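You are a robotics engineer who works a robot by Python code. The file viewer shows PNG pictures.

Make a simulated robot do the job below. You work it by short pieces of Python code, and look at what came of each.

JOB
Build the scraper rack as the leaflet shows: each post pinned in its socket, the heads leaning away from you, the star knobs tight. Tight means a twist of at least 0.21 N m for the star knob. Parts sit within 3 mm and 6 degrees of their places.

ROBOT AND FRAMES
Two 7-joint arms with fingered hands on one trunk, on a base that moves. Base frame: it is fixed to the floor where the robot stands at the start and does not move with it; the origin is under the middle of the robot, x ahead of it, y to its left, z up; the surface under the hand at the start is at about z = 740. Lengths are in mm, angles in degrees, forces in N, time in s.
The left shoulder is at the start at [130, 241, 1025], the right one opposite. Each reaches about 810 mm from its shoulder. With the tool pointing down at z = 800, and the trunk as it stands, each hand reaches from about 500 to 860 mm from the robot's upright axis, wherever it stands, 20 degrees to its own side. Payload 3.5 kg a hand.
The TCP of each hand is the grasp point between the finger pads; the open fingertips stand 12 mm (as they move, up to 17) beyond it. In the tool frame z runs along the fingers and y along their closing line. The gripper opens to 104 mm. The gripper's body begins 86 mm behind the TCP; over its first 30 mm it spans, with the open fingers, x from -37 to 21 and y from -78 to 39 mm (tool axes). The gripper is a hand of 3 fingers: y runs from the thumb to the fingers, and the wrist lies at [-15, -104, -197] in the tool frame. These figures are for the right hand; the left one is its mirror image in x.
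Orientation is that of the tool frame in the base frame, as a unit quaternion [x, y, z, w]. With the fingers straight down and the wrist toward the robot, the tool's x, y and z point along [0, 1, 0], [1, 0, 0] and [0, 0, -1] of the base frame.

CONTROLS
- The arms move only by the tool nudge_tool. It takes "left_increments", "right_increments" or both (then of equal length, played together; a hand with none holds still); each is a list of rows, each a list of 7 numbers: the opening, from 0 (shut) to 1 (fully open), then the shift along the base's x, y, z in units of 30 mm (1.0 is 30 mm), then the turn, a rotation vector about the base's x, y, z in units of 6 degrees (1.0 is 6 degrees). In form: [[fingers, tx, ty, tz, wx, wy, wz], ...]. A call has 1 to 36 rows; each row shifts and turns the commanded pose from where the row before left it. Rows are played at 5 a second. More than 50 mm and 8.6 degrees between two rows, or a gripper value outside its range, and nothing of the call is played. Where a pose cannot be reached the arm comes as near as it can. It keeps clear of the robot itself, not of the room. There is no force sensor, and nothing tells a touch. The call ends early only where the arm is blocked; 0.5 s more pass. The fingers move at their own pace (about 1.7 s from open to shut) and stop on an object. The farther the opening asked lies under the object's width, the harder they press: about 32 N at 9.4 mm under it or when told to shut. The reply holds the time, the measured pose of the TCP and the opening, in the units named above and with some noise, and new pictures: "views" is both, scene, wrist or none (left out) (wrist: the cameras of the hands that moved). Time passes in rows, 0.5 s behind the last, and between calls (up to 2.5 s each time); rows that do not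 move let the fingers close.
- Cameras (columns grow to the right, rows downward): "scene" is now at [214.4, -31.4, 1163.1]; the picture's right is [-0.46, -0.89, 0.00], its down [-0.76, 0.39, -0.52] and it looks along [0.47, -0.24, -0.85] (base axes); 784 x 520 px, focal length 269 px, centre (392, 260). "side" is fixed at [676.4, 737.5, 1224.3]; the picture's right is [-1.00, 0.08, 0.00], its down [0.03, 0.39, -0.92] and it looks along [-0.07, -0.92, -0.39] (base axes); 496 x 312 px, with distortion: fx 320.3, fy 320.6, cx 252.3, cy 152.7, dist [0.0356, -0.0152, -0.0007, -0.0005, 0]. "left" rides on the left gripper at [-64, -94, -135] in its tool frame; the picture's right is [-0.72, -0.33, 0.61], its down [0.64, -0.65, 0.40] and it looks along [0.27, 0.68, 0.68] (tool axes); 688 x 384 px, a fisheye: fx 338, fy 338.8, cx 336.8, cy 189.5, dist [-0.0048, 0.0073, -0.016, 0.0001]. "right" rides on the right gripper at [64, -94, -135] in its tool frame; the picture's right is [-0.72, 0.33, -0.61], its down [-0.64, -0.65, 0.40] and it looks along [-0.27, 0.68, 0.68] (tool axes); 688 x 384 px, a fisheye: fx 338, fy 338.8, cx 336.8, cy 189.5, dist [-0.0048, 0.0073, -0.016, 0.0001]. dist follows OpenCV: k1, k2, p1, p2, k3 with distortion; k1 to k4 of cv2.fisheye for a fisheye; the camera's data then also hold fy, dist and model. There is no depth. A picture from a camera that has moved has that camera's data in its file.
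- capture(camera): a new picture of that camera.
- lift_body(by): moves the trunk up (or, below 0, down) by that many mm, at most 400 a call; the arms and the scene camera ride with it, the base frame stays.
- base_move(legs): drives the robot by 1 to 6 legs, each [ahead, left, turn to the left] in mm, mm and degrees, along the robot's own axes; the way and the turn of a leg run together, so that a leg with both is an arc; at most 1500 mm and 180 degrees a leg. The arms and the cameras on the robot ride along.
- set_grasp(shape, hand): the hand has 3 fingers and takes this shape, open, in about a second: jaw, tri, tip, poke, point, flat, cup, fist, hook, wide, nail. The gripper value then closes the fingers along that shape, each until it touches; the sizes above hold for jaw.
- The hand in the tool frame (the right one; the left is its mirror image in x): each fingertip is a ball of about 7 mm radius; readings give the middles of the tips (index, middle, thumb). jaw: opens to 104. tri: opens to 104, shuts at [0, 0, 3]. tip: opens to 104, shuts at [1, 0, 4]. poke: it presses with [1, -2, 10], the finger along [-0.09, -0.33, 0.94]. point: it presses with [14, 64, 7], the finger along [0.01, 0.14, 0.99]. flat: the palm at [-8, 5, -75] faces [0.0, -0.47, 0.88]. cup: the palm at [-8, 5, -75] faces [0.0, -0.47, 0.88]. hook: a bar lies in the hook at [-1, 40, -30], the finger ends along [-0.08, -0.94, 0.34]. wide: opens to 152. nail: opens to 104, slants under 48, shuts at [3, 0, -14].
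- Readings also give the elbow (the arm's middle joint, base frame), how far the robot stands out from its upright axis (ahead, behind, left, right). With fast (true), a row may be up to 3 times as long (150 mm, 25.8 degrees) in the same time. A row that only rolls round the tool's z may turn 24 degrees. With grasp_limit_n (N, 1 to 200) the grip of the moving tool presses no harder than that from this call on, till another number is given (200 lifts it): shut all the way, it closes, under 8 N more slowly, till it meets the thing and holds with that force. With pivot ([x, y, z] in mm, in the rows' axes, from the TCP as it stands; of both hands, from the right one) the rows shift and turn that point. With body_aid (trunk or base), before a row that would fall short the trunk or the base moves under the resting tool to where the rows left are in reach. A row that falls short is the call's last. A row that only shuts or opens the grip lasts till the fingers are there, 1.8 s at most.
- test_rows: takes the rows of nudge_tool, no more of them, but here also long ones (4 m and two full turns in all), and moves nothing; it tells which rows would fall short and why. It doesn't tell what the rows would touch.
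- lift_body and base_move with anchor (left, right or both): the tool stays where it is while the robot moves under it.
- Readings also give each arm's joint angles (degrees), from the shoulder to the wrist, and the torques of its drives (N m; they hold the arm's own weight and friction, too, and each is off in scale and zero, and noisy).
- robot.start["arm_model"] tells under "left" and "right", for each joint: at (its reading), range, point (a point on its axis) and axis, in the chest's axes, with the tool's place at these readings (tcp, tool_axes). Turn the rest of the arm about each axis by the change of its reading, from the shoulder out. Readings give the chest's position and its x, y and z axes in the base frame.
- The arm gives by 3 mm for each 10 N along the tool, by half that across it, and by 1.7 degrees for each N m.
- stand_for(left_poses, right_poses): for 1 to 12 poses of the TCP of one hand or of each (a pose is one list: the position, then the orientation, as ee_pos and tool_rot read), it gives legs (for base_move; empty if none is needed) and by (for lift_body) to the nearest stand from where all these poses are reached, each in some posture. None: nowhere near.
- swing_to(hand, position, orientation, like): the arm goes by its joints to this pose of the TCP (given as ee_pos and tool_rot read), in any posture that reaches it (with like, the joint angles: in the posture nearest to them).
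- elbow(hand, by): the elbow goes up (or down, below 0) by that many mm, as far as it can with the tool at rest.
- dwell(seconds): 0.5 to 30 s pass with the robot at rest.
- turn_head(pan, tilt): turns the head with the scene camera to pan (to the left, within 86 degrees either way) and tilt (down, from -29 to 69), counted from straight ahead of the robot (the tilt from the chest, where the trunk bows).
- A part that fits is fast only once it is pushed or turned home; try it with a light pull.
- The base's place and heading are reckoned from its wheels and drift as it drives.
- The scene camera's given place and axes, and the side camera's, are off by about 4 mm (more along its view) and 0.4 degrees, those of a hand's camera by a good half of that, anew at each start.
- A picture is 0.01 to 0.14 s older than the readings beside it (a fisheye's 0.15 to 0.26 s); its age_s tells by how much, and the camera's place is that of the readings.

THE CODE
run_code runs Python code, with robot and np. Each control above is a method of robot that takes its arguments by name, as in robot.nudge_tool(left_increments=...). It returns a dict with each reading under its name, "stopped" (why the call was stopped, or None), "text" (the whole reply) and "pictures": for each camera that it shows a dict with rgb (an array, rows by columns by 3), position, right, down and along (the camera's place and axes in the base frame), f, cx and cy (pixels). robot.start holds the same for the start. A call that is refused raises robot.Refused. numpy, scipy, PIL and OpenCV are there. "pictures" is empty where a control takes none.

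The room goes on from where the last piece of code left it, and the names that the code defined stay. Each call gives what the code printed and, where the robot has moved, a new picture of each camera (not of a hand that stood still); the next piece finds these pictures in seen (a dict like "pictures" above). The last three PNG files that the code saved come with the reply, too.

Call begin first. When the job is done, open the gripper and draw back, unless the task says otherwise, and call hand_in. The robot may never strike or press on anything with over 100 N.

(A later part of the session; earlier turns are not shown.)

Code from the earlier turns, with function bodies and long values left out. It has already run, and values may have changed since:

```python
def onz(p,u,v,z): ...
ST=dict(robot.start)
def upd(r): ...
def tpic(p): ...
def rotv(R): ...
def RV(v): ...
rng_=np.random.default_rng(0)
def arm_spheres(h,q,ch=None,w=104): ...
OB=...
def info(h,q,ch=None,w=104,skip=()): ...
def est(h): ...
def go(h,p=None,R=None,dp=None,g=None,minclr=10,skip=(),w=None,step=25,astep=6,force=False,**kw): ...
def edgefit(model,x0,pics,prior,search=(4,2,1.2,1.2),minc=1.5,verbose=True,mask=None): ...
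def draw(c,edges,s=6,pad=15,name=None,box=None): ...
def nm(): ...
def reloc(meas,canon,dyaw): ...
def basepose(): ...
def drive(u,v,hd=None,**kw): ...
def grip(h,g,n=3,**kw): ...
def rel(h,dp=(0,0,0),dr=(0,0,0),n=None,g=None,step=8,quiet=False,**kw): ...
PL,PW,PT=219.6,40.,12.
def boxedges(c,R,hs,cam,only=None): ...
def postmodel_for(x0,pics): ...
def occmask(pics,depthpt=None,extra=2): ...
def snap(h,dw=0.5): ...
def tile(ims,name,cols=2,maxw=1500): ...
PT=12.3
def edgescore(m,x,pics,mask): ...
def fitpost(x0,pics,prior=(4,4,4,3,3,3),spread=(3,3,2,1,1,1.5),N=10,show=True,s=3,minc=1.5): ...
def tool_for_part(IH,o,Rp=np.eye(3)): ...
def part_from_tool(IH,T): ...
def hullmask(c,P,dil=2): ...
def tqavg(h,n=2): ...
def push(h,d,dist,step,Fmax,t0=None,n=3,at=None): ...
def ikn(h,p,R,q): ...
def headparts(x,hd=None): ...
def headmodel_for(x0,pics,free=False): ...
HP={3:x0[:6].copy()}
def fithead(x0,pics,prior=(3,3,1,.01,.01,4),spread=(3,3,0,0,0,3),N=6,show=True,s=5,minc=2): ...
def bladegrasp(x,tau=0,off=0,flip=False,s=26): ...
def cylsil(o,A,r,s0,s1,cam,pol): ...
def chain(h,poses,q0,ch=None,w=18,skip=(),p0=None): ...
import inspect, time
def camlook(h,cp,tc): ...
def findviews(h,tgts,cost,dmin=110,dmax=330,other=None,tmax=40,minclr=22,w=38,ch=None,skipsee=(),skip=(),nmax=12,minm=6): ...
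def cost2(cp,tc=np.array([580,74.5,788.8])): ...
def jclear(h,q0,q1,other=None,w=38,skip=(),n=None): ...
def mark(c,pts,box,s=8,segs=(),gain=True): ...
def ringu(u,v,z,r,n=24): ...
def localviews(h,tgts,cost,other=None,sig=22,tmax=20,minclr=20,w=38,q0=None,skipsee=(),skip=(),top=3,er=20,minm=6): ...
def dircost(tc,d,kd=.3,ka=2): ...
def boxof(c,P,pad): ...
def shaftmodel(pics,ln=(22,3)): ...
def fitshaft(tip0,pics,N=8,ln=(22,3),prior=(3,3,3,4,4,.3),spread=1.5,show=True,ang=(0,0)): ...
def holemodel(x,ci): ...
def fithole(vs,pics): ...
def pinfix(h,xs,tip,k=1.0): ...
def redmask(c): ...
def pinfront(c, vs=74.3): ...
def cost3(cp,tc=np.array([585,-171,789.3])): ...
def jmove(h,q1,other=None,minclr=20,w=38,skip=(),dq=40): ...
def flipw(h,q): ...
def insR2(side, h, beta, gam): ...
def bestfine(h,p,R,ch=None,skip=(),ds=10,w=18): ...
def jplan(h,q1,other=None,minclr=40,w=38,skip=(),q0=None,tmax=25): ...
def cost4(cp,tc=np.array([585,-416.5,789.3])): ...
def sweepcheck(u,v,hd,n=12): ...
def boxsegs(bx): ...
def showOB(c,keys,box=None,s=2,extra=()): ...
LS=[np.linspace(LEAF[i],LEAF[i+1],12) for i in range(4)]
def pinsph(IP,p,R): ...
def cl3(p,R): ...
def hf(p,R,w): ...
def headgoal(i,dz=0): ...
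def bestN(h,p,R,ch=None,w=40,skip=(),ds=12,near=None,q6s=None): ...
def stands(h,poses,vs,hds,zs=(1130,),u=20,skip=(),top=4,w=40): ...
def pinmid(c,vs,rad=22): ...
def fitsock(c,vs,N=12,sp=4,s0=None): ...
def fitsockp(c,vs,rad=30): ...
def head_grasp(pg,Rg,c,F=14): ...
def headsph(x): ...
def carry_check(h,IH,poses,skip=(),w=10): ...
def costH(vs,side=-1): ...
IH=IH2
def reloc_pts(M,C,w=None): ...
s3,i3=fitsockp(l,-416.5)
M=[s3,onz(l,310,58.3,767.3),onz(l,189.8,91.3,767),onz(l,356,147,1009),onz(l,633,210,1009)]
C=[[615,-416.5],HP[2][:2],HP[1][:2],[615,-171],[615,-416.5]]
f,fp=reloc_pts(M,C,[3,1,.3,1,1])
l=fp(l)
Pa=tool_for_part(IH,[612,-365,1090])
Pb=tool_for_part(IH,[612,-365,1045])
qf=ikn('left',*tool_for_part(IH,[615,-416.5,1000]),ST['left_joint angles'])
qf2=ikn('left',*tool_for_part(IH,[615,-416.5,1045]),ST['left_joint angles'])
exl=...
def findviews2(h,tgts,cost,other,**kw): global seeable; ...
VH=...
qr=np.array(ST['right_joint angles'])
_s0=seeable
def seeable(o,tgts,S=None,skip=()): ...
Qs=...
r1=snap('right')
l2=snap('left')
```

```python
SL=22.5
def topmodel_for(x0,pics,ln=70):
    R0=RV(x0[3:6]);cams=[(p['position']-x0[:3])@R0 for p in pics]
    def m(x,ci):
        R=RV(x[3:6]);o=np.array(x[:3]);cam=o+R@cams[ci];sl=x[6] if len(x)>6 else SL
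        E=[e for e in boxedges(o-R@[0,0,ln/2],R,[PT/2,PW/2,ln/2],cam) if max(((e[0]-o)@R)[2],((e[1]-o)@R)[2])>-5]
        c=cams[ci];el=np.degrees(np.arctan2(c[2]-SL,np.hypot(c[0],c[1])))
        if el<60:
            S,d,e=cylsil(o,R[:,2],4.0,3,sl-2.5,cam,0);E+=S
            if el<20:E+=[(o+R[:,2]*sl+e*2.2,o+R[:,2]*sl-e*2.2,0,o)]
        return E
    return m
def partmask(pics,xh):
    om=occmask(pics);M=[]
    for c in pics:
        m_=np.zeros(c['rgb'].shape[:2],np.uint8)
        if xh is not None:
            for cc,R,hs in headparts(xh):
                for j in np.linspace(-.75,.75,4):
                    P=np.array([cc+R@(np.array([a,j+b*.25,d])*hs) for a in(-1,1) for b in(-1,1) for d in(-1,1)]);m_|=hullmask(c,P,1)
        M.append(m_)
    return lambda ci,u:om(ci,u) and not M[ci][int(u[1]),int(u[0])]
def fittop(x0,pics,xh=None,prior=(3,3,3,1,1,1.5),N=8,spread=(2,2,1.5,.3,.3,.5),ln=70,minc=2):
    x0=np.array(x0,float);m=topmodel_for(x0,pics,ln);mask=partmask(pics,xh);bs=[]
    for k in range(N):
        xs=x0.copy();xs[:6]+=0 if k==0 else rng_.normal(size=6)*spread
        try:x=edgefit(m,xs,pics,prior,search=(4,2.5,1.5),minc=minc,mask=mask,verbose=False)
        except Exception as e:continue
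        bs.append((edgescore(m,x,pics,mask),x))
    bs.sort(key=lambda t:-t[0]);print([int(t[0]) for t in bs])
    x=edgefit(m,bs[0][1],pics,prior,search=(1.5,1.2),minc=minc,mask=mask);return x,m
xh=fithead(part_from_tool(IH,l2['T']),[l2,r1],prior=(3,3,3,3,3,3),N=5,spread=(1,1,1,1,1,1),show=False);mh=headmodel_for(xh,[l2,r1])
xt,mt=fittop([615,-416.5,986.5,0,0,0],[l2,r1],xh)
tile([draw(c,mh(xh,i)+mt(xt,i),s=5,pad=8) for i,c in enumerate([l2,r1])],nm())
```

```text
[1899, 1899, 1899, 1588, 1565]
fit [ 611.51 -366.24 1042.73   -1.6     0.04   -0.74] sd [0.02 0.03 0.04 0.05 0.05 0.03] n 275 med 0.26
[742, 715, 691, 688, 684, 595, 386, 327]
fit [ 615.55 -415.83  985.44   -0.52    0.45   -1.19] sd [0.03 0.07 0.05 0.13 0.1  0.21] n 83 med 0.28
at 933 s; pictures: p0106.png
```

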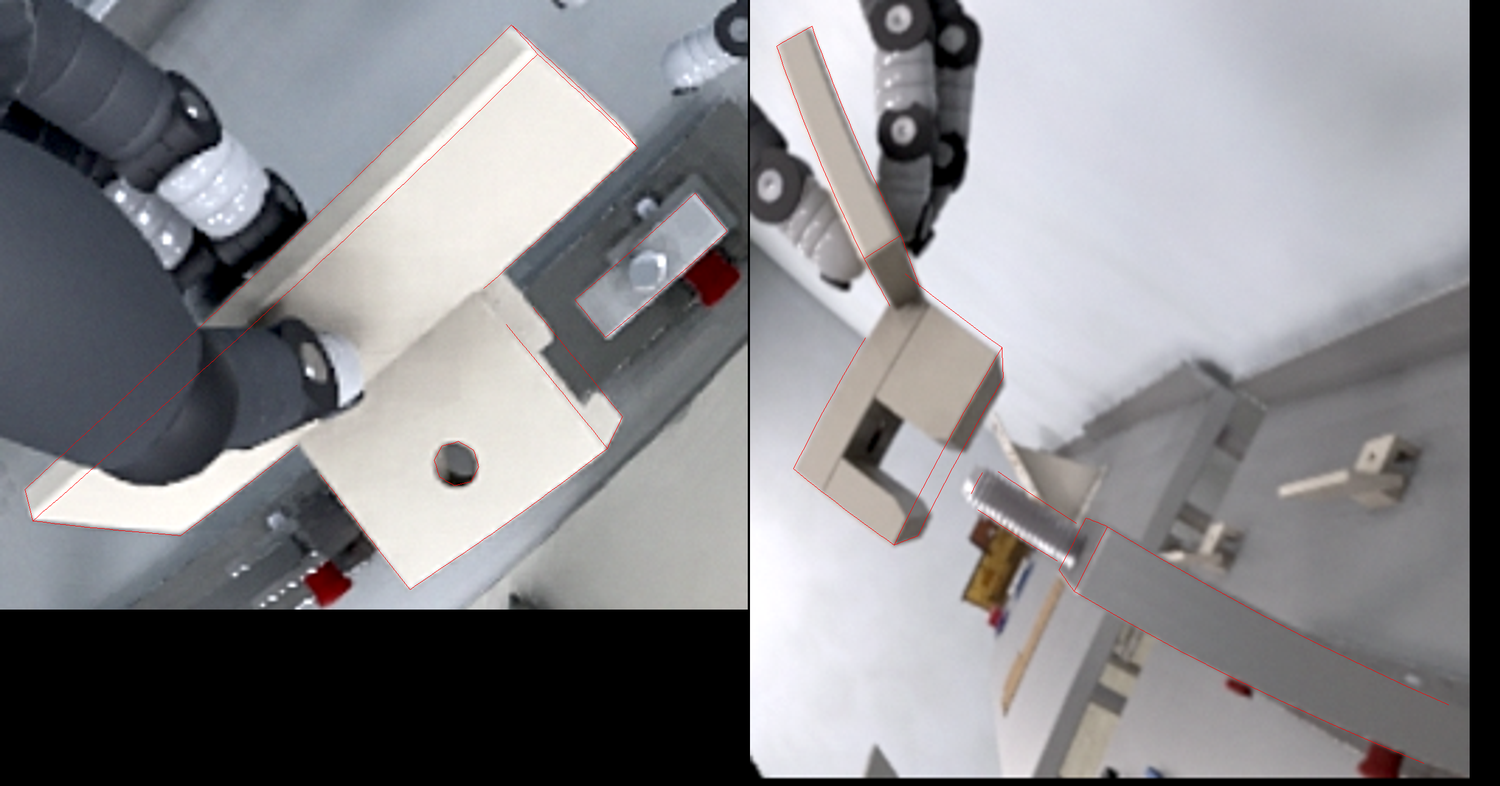

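```python
SL=23.8
def headto(xh,xt,hgt,T,kr=1.0,step=4):
    Rt=RV(xt[3:6]);goal=xt[:3]+Rt@[0,0,hgt];dr=rotv(Rt@RV(xh[3:6]).T)*kr
    rel('left',goal-xh[:3],dr,step=step,pivot=xh[:3]-T[0]);return np.r_[goal,xt[3:6]]
def remeasure(xg,xt,show=True,top=True):
    l=snap('left');r=snap('right')
    xh=fithead(xg,[l,r],prior=(2,2,2,2,2,2),N=3,spread=(.7,.7,.7,.5,.5,.5),show=False);mh=headmodel_for(xh,[l,r])
    if top:xt2,mt=fittop(xt,[r],xh,prior=(1.5,.2,1.5,.1,.5,.1),N=3,spread=(.7,0,.7,0,.2,0))
    else:xt2,mt=xt,topmodel_for(xt,[r])
    d=(xh[:3]-xt2[:3])@RV(xt2[3:6]);print('head rel. to post',d.round(2),rotv(RV(xh[3:6])@RV(xt2[3:6]).T).round(1))
    if show:
        hole=xh[:3];tile([mark(l,[xt2[:3]+RV(xt2[3:6])@[0,0,SL]],boxof(l,[hole],36),10),draw(r,mh(xh,1)+mt(xt2,0),s=6,box=boxof(r,[hole,hole-[0,0,60],hole+[30,0,0],hole-[20,0,0]],22))],nm())
    return xh,xt2,l,r
xg=headto(xh,xt,56,l2['T'],step=6)
xh,xt2,l3,r3=remeasure(xg,xt,show=False)
xg=headto(xh,xt2,33,l3['T'],kr=.7)
xh,xt3,l4,r4=remeasure(xg,xt2)
```

```text
l at [ 655.3 -414.7 1061.9] w 3.9 tq [15.24, -1.36, 4.21, -1.13, -0.07, 0.28, 0.1]
[1838, 1830, 1823]
fit [ 616.56 -415.04 1040.48   -0.91   -0.36    0.35] sd [0.02 0.03 0.02 0.04 0.04 0.03] n 256 med 0.24
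[442, 440, 438]
fit [ 615.62 -416.01  985.6    -0.48    0.47   -1.24] sd [0.04 0.19 0.05 0.08 0.07 0.1 ] n 46 med 0.2
head rel. to post [ 0.48  0.52 54.9 ] [-0.4 -0.8  1.6]
l at [ 654.5 -416.5 1039.8] w 3.4 tq [15.1, -1.25, 4.75, -1.17, -0.09, 0.25, 0.08]
[1791, 1663, 1659]
fit [ 615.71 -416.01 1019.36    0.65    0.3    -1.26] sd [0.02 0.03 0.03 0.04 0.04 0.03] n 257 med 0.25
[334, 334, 334]
fit [ 616.02 -416.2   985.62   -0.33    0.93   -1.21] sd [0.07 0.2  0.05 0.08 0.11 0.1 ] n 37 med 0.28
head rel. to post [-0.86 -0.02 33.73] [ 1.  -0.6 -0.1]
at 938 s; pictures: scene, left, side, p0107.png
```

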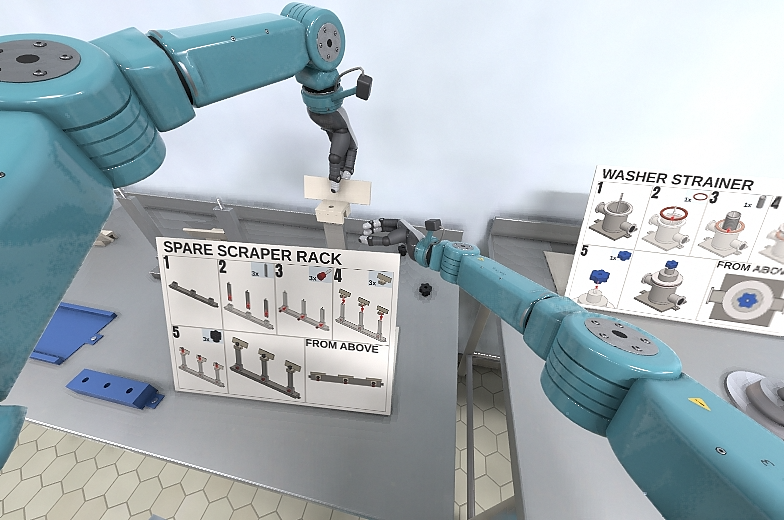

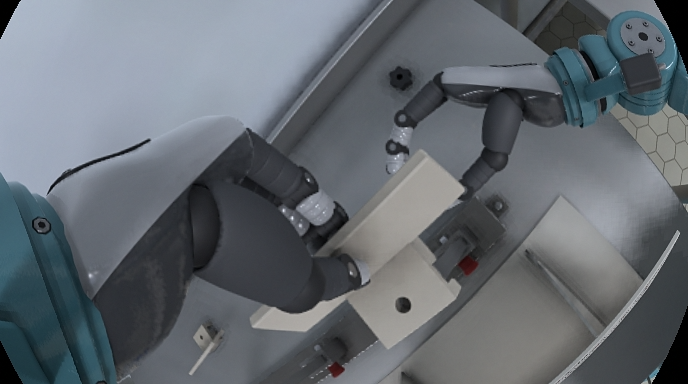

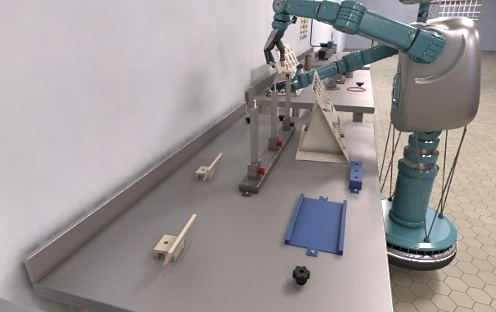

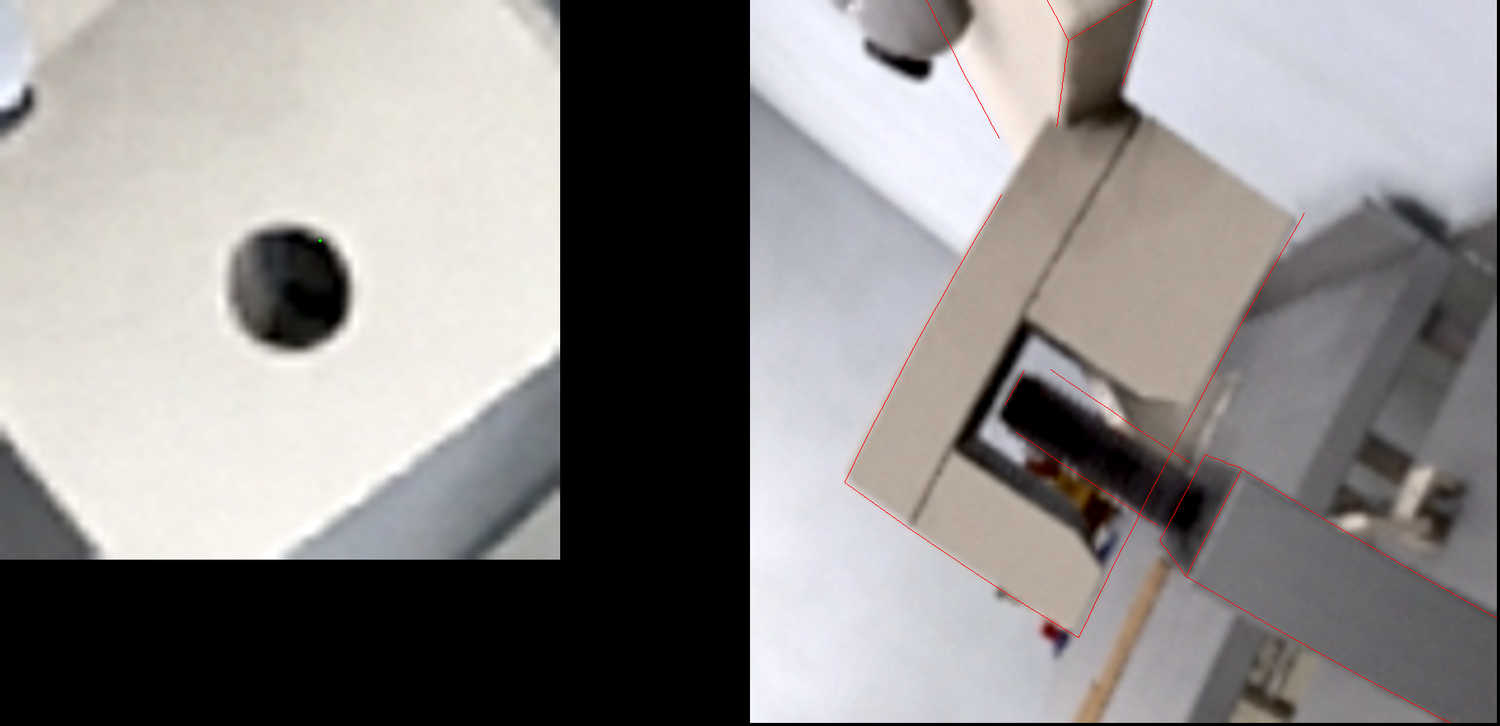

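```python
t0=tqavg('left')
dn=-RV(xt[3:6])[:,2]
s,F=push('left',dn,14,2,3,t0)
l=snap('left');r=snap('right');hole=xh[:3]+dn*s
tile([mark(l,[],boxof(l,[hole],36),10),mark(r,[],boxof(r,[hole,hole-[0,0,50],hole+[30,0,0],hole-[20,0,0]],22),6)],nm())
```

```text
2.0 [ 654.8 -416.7 1039.1] F [ 0.3 -0.2 -0.7] w 3.5
4.0 [ 655.7 -415.7 1036.8] F [ 0.5  0.1 -0.8] w 3.8
6.0 [ 656.5 -415.6 1034.7] F [0.7 0.2 0.2] w 4.0
8.0 [ 655.5 -415.8 1033.5] F [ 0.5 -0.2  0.1] w 4.0
10.0 [ 655.9 -416.  1030.5] F [ 0.4 -0.  -0.1] w 4.0
12.0 [ 655.5 -416.2 1029. ] F [ 0.3 -0.2 -0.4] w 4.0
14.0 [ 654.4 -416.  1025.1] F [ 0.4 -0.2  1.5] w 4.0
at 946 s; pictures: scene, left, side, p0108.png
```

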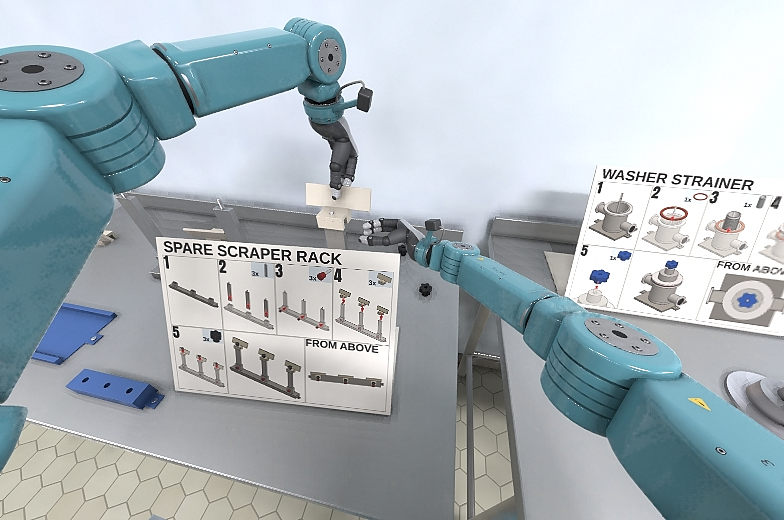

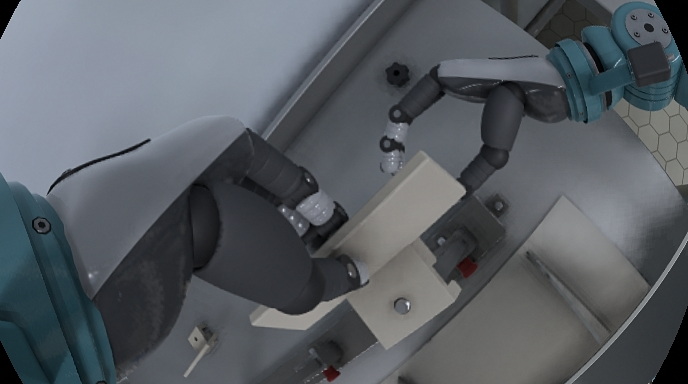

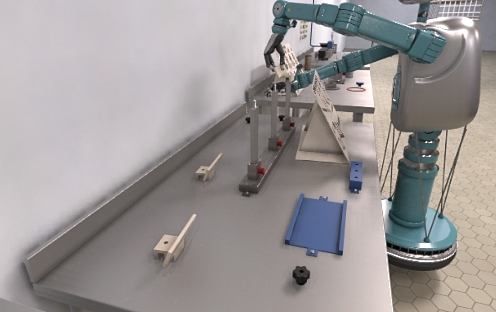

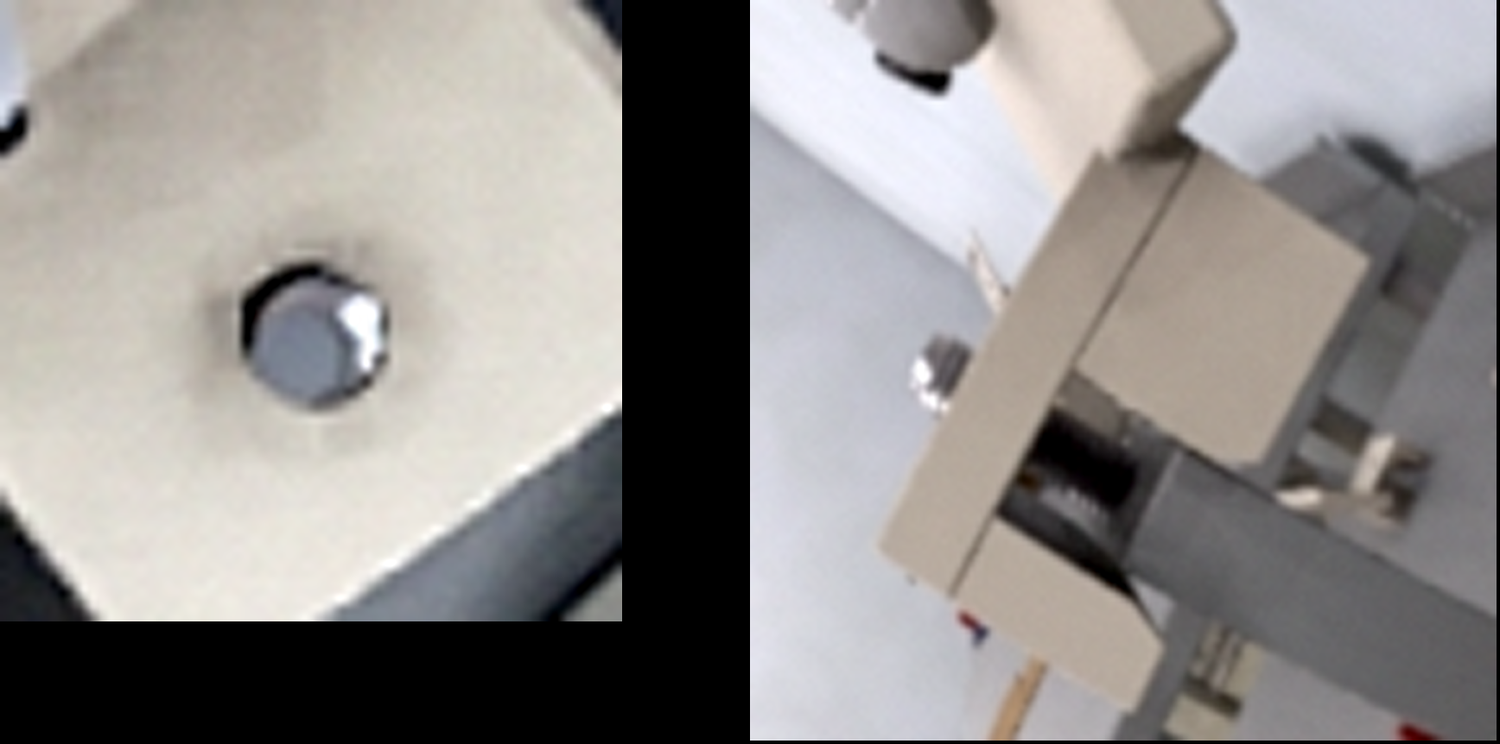

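```python
s2_,F=push('left',dn,19,1.5,3,t0)
r=snap('right');hole=xh[:3]+dn*27.7;bxH=boxof(r,[hole,hole-[0,0,40],hole+[45,0,40],hole-[20,0,0]],22)
rel('left',-dn*1.0,n=2)
grip('left',30/104,n=4)
p,R=est('left');rel('left',-R[:,2]*45,step=6)
r2=snap('right');l=snap('left')
tile([mark(r,[],bxH,6),mark(r2,[],bxH,6)],nm())
xh3=fithead(np.r_[hole,xt[3:6]],[l,r2],prior=(2,2,2,2,2,2),N=3,spread=(.7,.7,.7,.5,.5,.5),show=False)
```

```text
1.5 [ 655.9 -416.6 1024.7] F [ 0.3 -0.5 -0.3] w 3.4
3.0 [ 654.8 -416.4 1024.1] F [ 0.4 -0.2 -0.1] w 3.4
4.5 [ 655.1 -416.  1022.4] F [ 0.1 -0.1  0.6] w 3.4
6.0 [ 655.5 -415.4 1021.4] F [0.1 0.  0.2] w 3.4
7.5 [ 656.  -416.1 1019. ] F [0.  0.2 1.1] w 3.4
9.0 [ 656.4 -416.2 1017.4] F [ 0.6 -0.3 -0.2] w 3.4
10.5 [ 655.5 -416.5 1016.2] F [-0.1  0.2  1. ] w 3.4
12.0 [ 655.7 -415.6 1014.6] F [ 0.1  0.1 -0.1] w 3.4
13.5 [ 655.3 -416.3 1013.6] F [ 0.4 -0.1 -1.6] w 3.4
15.0 [ 655.5 -417.1 1012.9] F [-0.7 -0.4 -3.9] w 3.4
l at [ 655.7 -416.9 1012.9] w 3.4 tq [13.21, -1.34, 4.04, -0.62, 0.1, 0.08, 0.02]
l width 28.2 tips [[-7.8, 22.0, 4.6], [11.0, 22.7, 4.2], [-0.1, -22.6, 3.1]] None
l at [ 674.7 -421.3 1053.3] w 28.2 tq [15.37, -0.86, 3.19, -1.42, -0.13, 0.2, -0.04]
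[1186, 1174, 1066]
fit [ 616.34 -414.81  993.12    0.78   -0.64   -2.25] sd [0.03 0.04 0.04 0.05 0.08 0.04] n 143 med 0.3
at 961 s; pictures: scene, left, side, p0109.png
```

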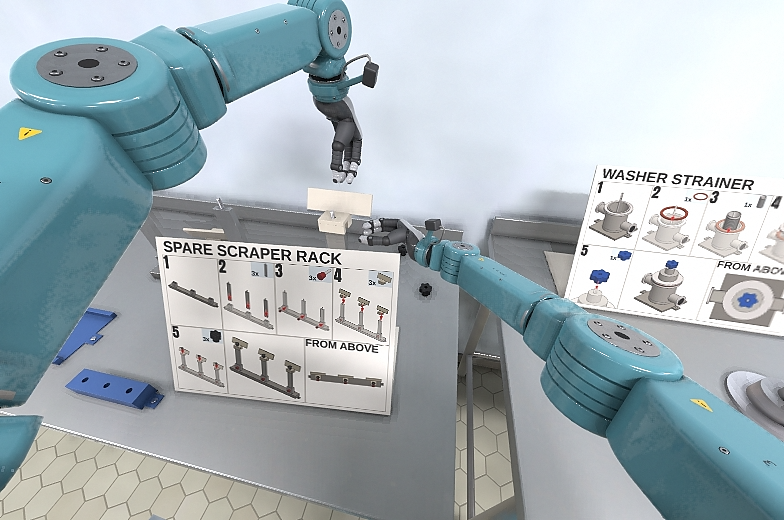

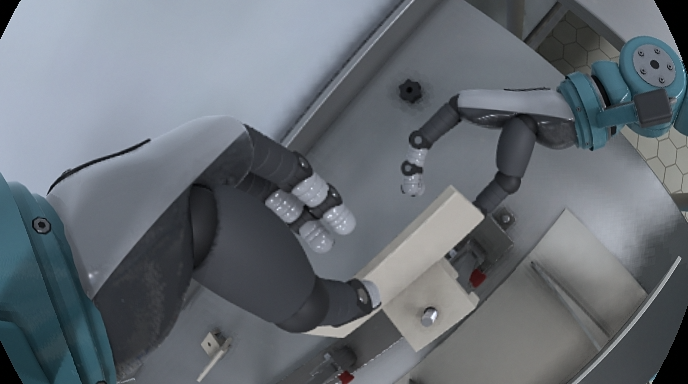

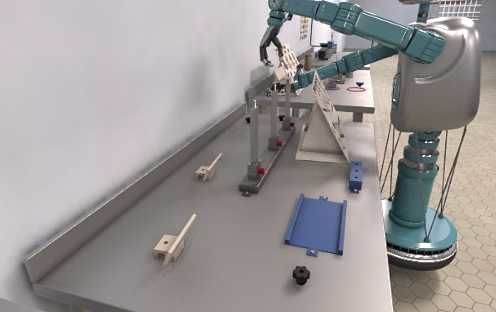

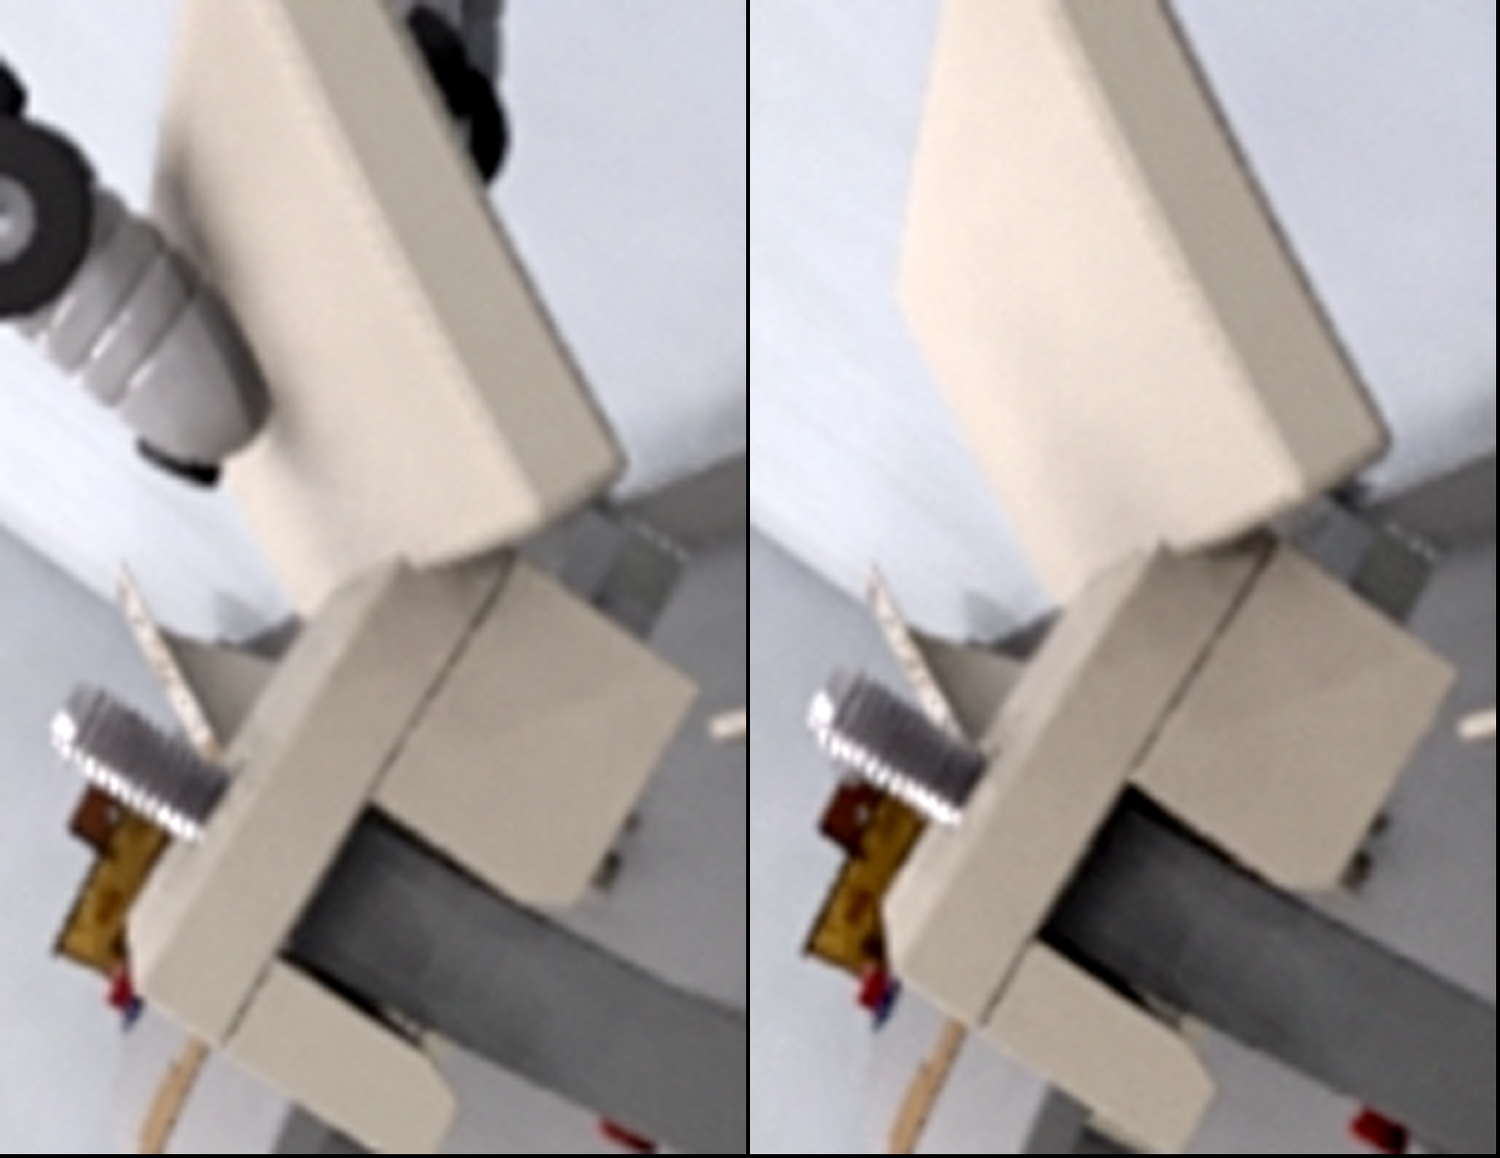

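```python
def addhead(name,x):
    for j,b in enumerate(headparts(x)):OB[f'{name}_{j}']=b
addhead('hd3',np.array([616,-416,992,0,0,-1]))
go('left',dp=[-60,60,80],w=30,minclr=10,step=15)
exl=arm_spheres('left',ST['left_joint angles'],w=30)
jmove('right',VH[3][4],exl,minclr=22,w=36,dq=25)
jmove('right',qr,exl,minclr=35,w=36,dq=40)
for tau in(0,10,-10):
    p,R=bladegrasp(HP[2],tau,0,False);print('tau',tau,R[:,2])
    stands('left',[(p,R),(p+[0,0,100],R)],range(-350,251,50),(-30,-45,-60,-70),(1130,),u=15,skip=('head2',),top=3)
```

```text
l at [ 613.1 -361.8 1131.2] err [-1.5 -1.2 -1.8] [-0.1 -0.2 -0. ] w 28.2 q [135, 32, -106, 56, 104, -98, 19] clr (23.4, 'hd3_1', 0)
jpath (31.4, 'post3', 14)
r at [ 683.5 -490.2  896. ] q [79, -3, -85, 38, -10, 18, 152]
jpath (52.2, 'leaf', 27)
r at [ 448.3 -874.2 1129.6] q [140, 70, -116, 99, -12, 68, 105]
tau 0 [ 0.41  0.03 -0.91]
68 (15, 200, -60, 1130) trunk 51.9
     q=[105, 65, -123, 57, 119, -74, -131] m=24 hand=(27.5, 'table', 7) arm=(49.2, 'stud1', 11) self=250 el=[ 574.  237. 1118.]
     q=[113, 70, -110, 63, -72, 90, 56] m=25 hand=(57.0, 'post1', 6) arm=(91.8, 'wall', 14) self=260 el=[ 572.  264. 1141.]
68 (15, 250, -60, 1130) trunk 51.9
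     q=[101, 55, -120, 47, 122, -76, -131] m=27 hand=(27.5, 'table', 7) arm=(46.2, 'stud1', 11) self=230 el=[ 569.  238. 1108.]
     q=[111, 61, -109, 54, -69, 90, 56] m=25 hand=(57.0, 'post1', 6) arm=(91.8, 'wall', 14) self=240 el=[ 572.  264. 1141.]
65 (15, 250, -70, 1130) trunk 56.5
     q=[99, 75, -112, 57, 114, -76, -129] m=35 hand=(27.6, 'table', 7) arm=(50.1, 'stud1', 11) self=269 el=[ 576.  245. 1109.]
     q=[105, 80, -96, 63, -77, 94, 57] m=21 hand=(57.0, 'post1', 6) arm=(91.8, 'wall', 14) self=276 el=[ 575.  268. 1126.]
tau 10 [ 0.42 -0.14 -0.9 ]
75 (15, 150, -45, 1130) trunk 51.5
     q=[99, 51, -112, 52, 120, -73, -142] m=30 hand=(26.6, 'table', 0) arm=(60.4, 'post1', 12) self=220 el=[ 554.  260. 1103.]
     q=[105, 56, -98, 58, 110, -88, -134] m=27 hand=(56.2, 'post1', 21) arm=(94.3, 'wall', 14) self=230 el=[ 554.  283. 1130.]
74 (15, 100, -45, 1130) trunk 51.5
     q=[99, 60, -111, 59, 117, -73, -144] m=28 hand=(26.6, 'table', 0) arm=(58.4, 'post1', 11) self=239 el=[ 550.  253. 1106.]
     q=[103, 64, -95, 64, 107, -89, -136] m=26 hand=(56.2, 'post1', 21) arm=(94.3, 'wall', 14) self=248 el=[ 547.  275. 1126.]
74 (15, 250, -60, 1130) trunk 51.9
     q=[70, 63, -60, 56, 93, -84, -132] m=31 hand=(26.6, 'table', 0) arm=(61.5, 'post1', 12) self=246 el=[ 565.  291. 1053.]
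     q=[113, 68, -111, 61, 114, -83, -130] m=32 hand=(56.2, 'post1', 21) arm=(94.3, 'wall', 14) self=255 el=[ 573.  301. 1143.]
tau -10 [ 0.39  0.21 -0.9 ]
60 (15, 150, -60, 1130) trunk 51.9
     q=[103, 66, -121, 57, -67, 80, 54] m=26 hand=(26.0, 'table', 7) arm=(32.1, 'stud1', 10) self=254 el=[ 573.  197. 1114.]
     q=[112, 72, -108, 63, -77, 97, 60] m=18 hand=(58.0, 'post1', 6) arm=(82.1, 'stud1', 11) self=264 el=[ 571.  224. 1136.]
59 (15, 200, -60, 1130) trunk 51.9
     q=[100, 57, -119, 47, 116, -82, -126] m=28 hand=(25.9, 'table', 7) arm=(28.6, 'stud1', 10) self=234 el=[ 571.  199. 1105.]
     q=[119, 60, -128, 55, 116, -91, -122] m=19 hand=(57.9, 'post1', 6) arm=(86.8, 'wall', 14) self=241 el=[ 571.  219. 1159.]
59 (15, 250, -70, 1130) trunk 56.5
     q=[95, 68, -109, 48, 111, -84, -124] m=31 hand=(25.9, 'table', 7) arm=(29.1, 'stud1', 10) self=256 el=[ 573.  205. 1099.]
     q=[121, 71, -124, 55, -69, 94, 60] m=21 hand=(58.0, 'post1', 6) arm=(86.8, 'wall', 14) self=263 el=[ 575.  226. 1148.]
at 967 s; pictures: scene, right, left, side
```

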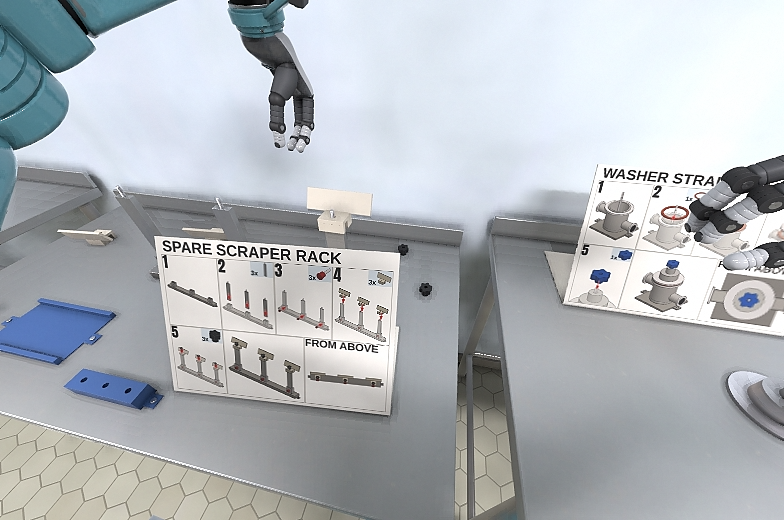

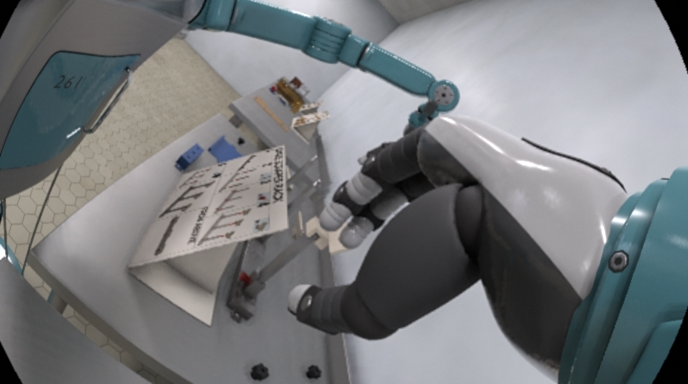

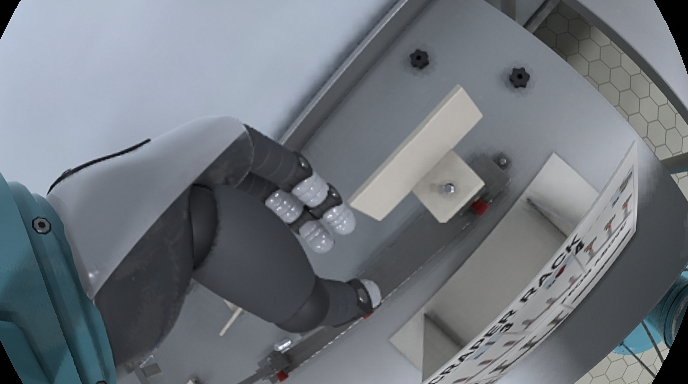

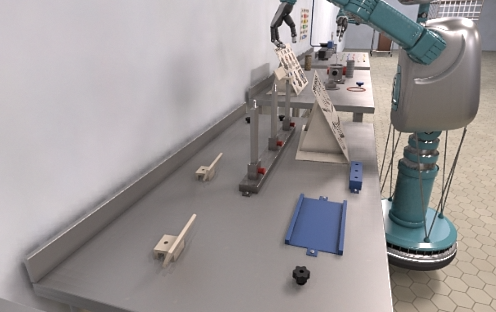

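```python
print(sweepcheck(15,150,-48))
drive(15,150,-48);print(basepose())
r=upd(robot.turn_head(pan=35,tilt=45));sc=tpic(r['pictures']['scene']);l=snap('left')
tile([showOB(l,['post2','sock2','post1','sock1','sock3','post3','pinholder'],None,2,LS)],nm(),cols=1)
```

```text
{'left': (85.9, 'hd3_1', 0), 'right': (105.1, 'leaf', 14), 'trunk': 46.7}
l p [ 623.3  -71.4 1132.9] z [-0.236, 0.374, -0.897] y [0.593, -0.676, -0.438] w 28.2 q [135, 32, -106, 56, 104, -99, 19] el [ 513.  178. 1260.]
r p [ 143.3 -311.8 1128.6] z [0.43, 0.335, -0.838] y [0.6, 0.588, 0.543] w 36.8 q [140, 70, -116, 98, -12, 68, 105] el [-237. -326. 1192.]
base [ 15. 165.] -48.7 chest [  64.  114. 1124.] t 973.4
(np.float64(14.723629872103832), np.float64(164.9619133585281), np.float64(-48.710924594578195))
at 975 s; pictures: scene, right, left, side, p0110.png
```

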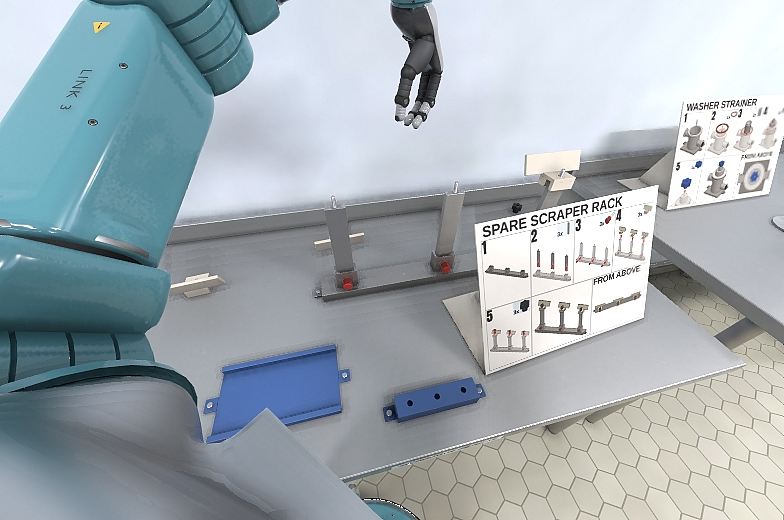

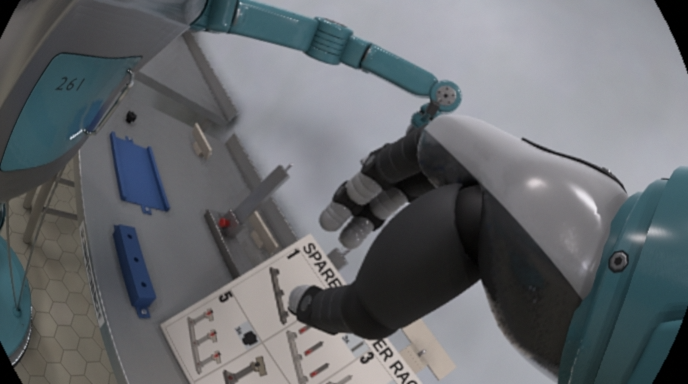

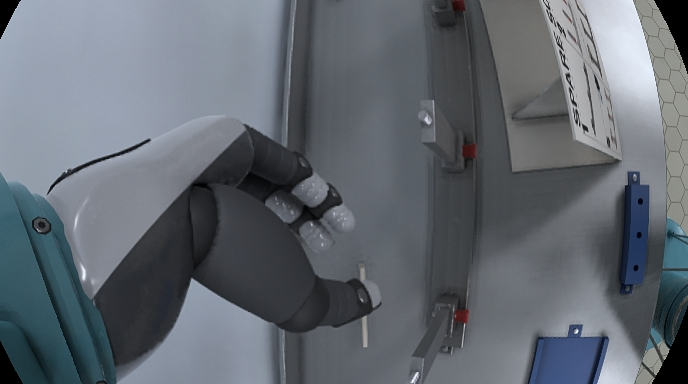

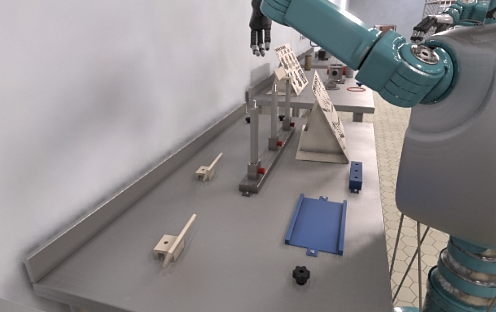

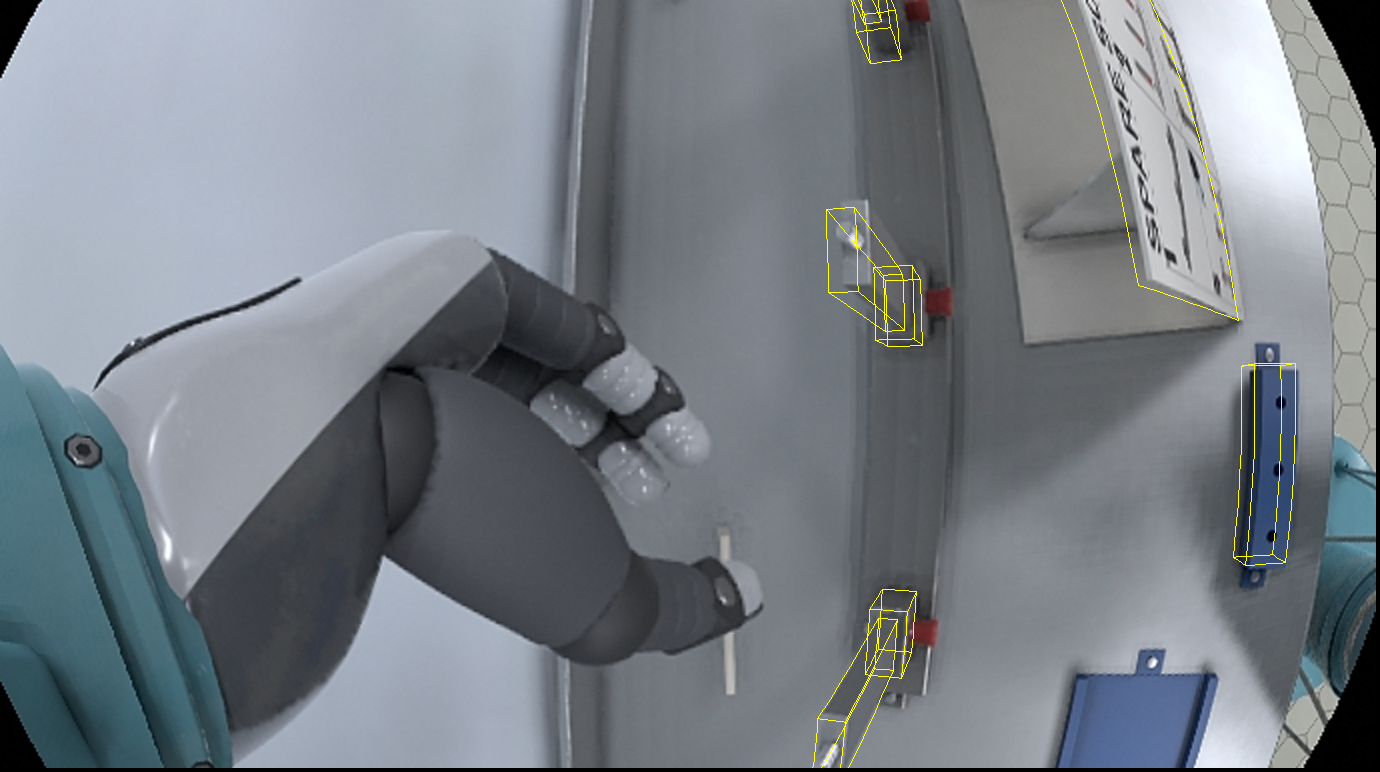

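```python
s1,i1=fitsockp(l,74.5);s2,i2=fitsockp(l,-171)
M=[s1,s2,pinmid(l,-416.5,25),pinmid(l,74.5),pinmid(l,-171)];print(np.round(M,1))
f,fp=reloc_pts(M,[[615,74.5],[615,-171],[590,-416.5],[590,74.5],[590,-171]],[2,2,.3,1,1]);print(basepose())
grip('left',36/104,n=2)
pg,Rg=bladegrasp(HP[2],7,0,False)
qg,s=bestN('left',pg,Rg,skip=('head2',),q6s=-1,ds=6);print(info('left',qg,w=36,skip=('head2',)))
qu=ikn('left',pg+[0,0,110],Rg,qg);print(info('left',qu,w=36))
qh=ikn('left',pg+[-30,0,260],Rg,qu);print(info('left',qh,w=36))
exr=arm_spheres('right',ST['right_joint angles'],w=36)
print(jclear('left',np.array(ST['left_joint angles']),qh,exr),jclear('left',qh,qu,exr))
chain('left',[(pg+[40,0,80],Rg),(pg-Rg[:,2]*45,Rg),(pg,Rg)],qu,w=36,skip=('head2',))
tile([i1,i2],nm())
```

```text
[(251, [-0.9, -3.2, 0.0]), (251, [-0.9, -3.2, 0.0]), (251, [-0.9, -3.2, 0.0]), (251, [-0.9, -3.2, 0.0]), (251, [-0.9, -3.2, 0.0])]
[(200, [-9.5, 1.0, -0.0]), (200, [-9.5, 1.0, -0.0]), (194, [-9.6, -2.1, -0.0]), (194, [-9.5, -2.0, 0.0]), (193, [-9.5, -2.3, -0.0])]
[[ 614.1   71.3  816.6]
 [ 605.5 -170.   816.6]
 [ 578.9 -420.2  789.3]
 [ 589.9   71.9  789.3]
 [ 584.5 -174.3  789.3]]
shift [-4.72 -1.81] yaw -1.51 res [[0.2, -1.1], [-2.1, 3.0], [2.9, -2.4], [0.9, -1.1], [2.0, -1.9]]
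(np.float64(13.522788833138854), np.float64(151.25789047061005), np.float64(-47.20304219878338))
l width 33.8 tips [[-5.4, 24.7, 4.4], [10.1, 25.5, 4.2], [-0.1, -25.7, 3.5]] None
q=[102, 52, -120, 52, 123, -73, -140] m=27 hand=(27.7, 'table', 0) arm=(55.1, 'stud1', 11) self=222 el=[ 556.  249. 1109.]
q=[118, 55, -120, 58, 121, -85, -134] m=27 hand=(56.5, 'post1', 21) arm=(93.8, 'wall', 14) self=227 el=[ 554.  269. 1159.]
q=[136, 54, -119, 61, 121, -102, -126] m=13 hand=(51.4, 'stud1', 4) arm=(123.8, 'wall', 14) self=227 el=[ 538.  281. 1219.]
(51.1, 'stud1', 4) (42.6, 'stud1', 4)
   [791.  78. 869.] {'q': array([ 106.5,   43.9, -118.1,   30.6,  125.3,  -88. , -149.2]), 'clr': (53.2, 'wall', 26), 'm': 23, 'err': 0.2, 'self': 202}
   [732.  82. 830.] {'q': array([ 111.1,   57.3, -121.5,   64.6,  119.6,  -74.6, -132.8]), 'clr': (37.8, 'post1', 21), 'm': 25, 'err': 0.2, 'self': 207}
   [751.  78. 789.] {'q': array([ 102.7,   51.5, -120.1,   52.1,  123.5,  -72.6, -140.1]), 'clr': (27.7, 'table', 0), 'm': 26, 'err': 0.1, 'self': 221}
at 977 s; pictures: scene, left, side, p0111.png
```

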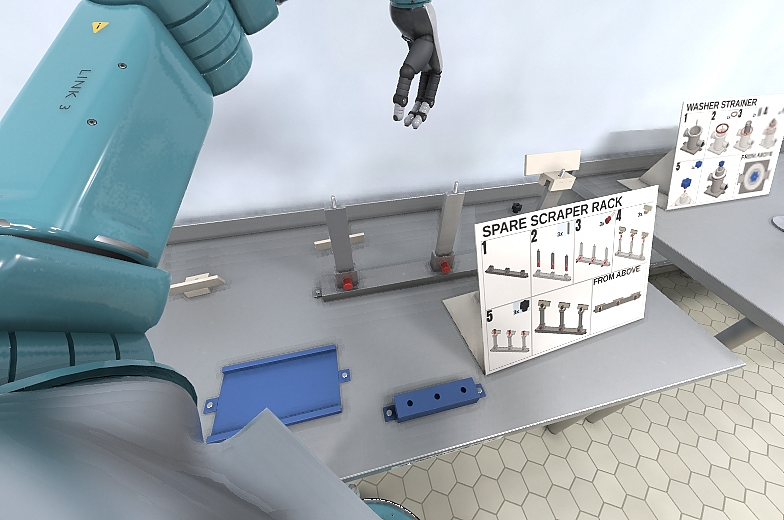

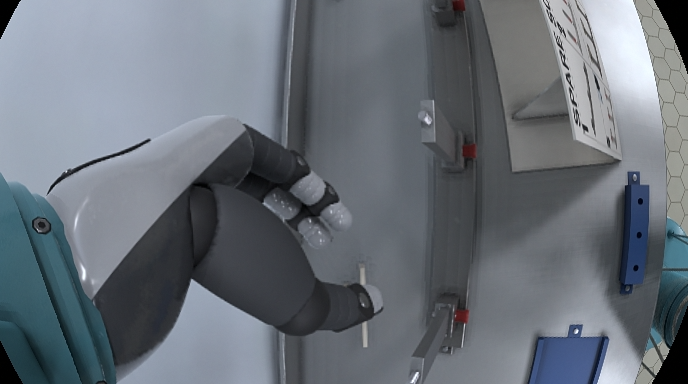

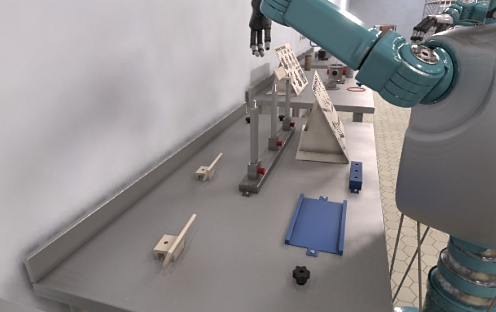

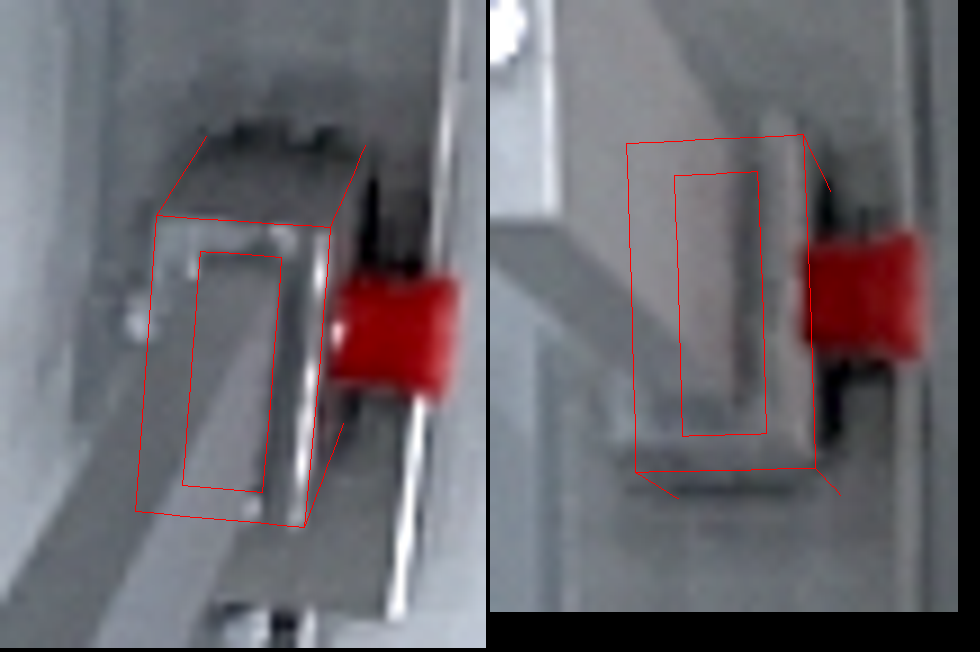

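```python
reloc([615.6,73.3],[615,74.5],0.3)
qh=ikn('left',pg+[-5,0,250],Rg,qu)
jmove('left',qh,exr,minclr=45)
go('left',pg+[0,0,110],Rg,w=36,minclr=35);h1=snap('left')
go('left',pg+[-25,30,70],Rg,w=36,minclr=22,step=15);h2=snap('left')
go('left',pg-Rg[:,2]*42,Rg,w=36,minclr=12,step=12);h3=snap('left')
x2=fithead(HP[2],[h1,h2,h3],prior=(4,4,1,.01,.01,4));print(x2-HP[2])
```

```text
jpath (65.1, 'stud1', 4)
l at [ 746.1   77.3 1046.3] q [129, 50, -112, 49, 117, -105, -132]
l at [751.6  79.3 900.3] err [0.5 1.2 0.9] [ 0.  -0.1  0.1] w 33.9 q [112, 55, -111, 56, 116, -87, -134] clr (55.6, 'post1', 6)
l at [725.5 108.5 857.8] err [-0.6  0.3 -1.6] [-0.1 -0.2  0.1] w 33.9 q [112, 64, -116, 71, 114, -79, -130] clr (32.8, 'post1', 13)
l at [732.1  80.7 828.5] err [-1.5 -1.2  1.1] [ 0.1  0.  -0.3] w 33.9 q [106, 57, -114, 62, 116, -76, -133] clr (23.2, 'head2_1', 0)
[3018, 3016, 3016, 3015, 1901, 1621]
fit [789.71  81.61 766.04  -0.02   0.   184.42] sd [0.02 0.03 0.09 0.01 0.01 0.02] n 456 med 0.32
[ 0.37  0.38 -1.25 -0.01  0.   -0.14]
at 988 s; pictures: scene, left, side, p0112.png
```

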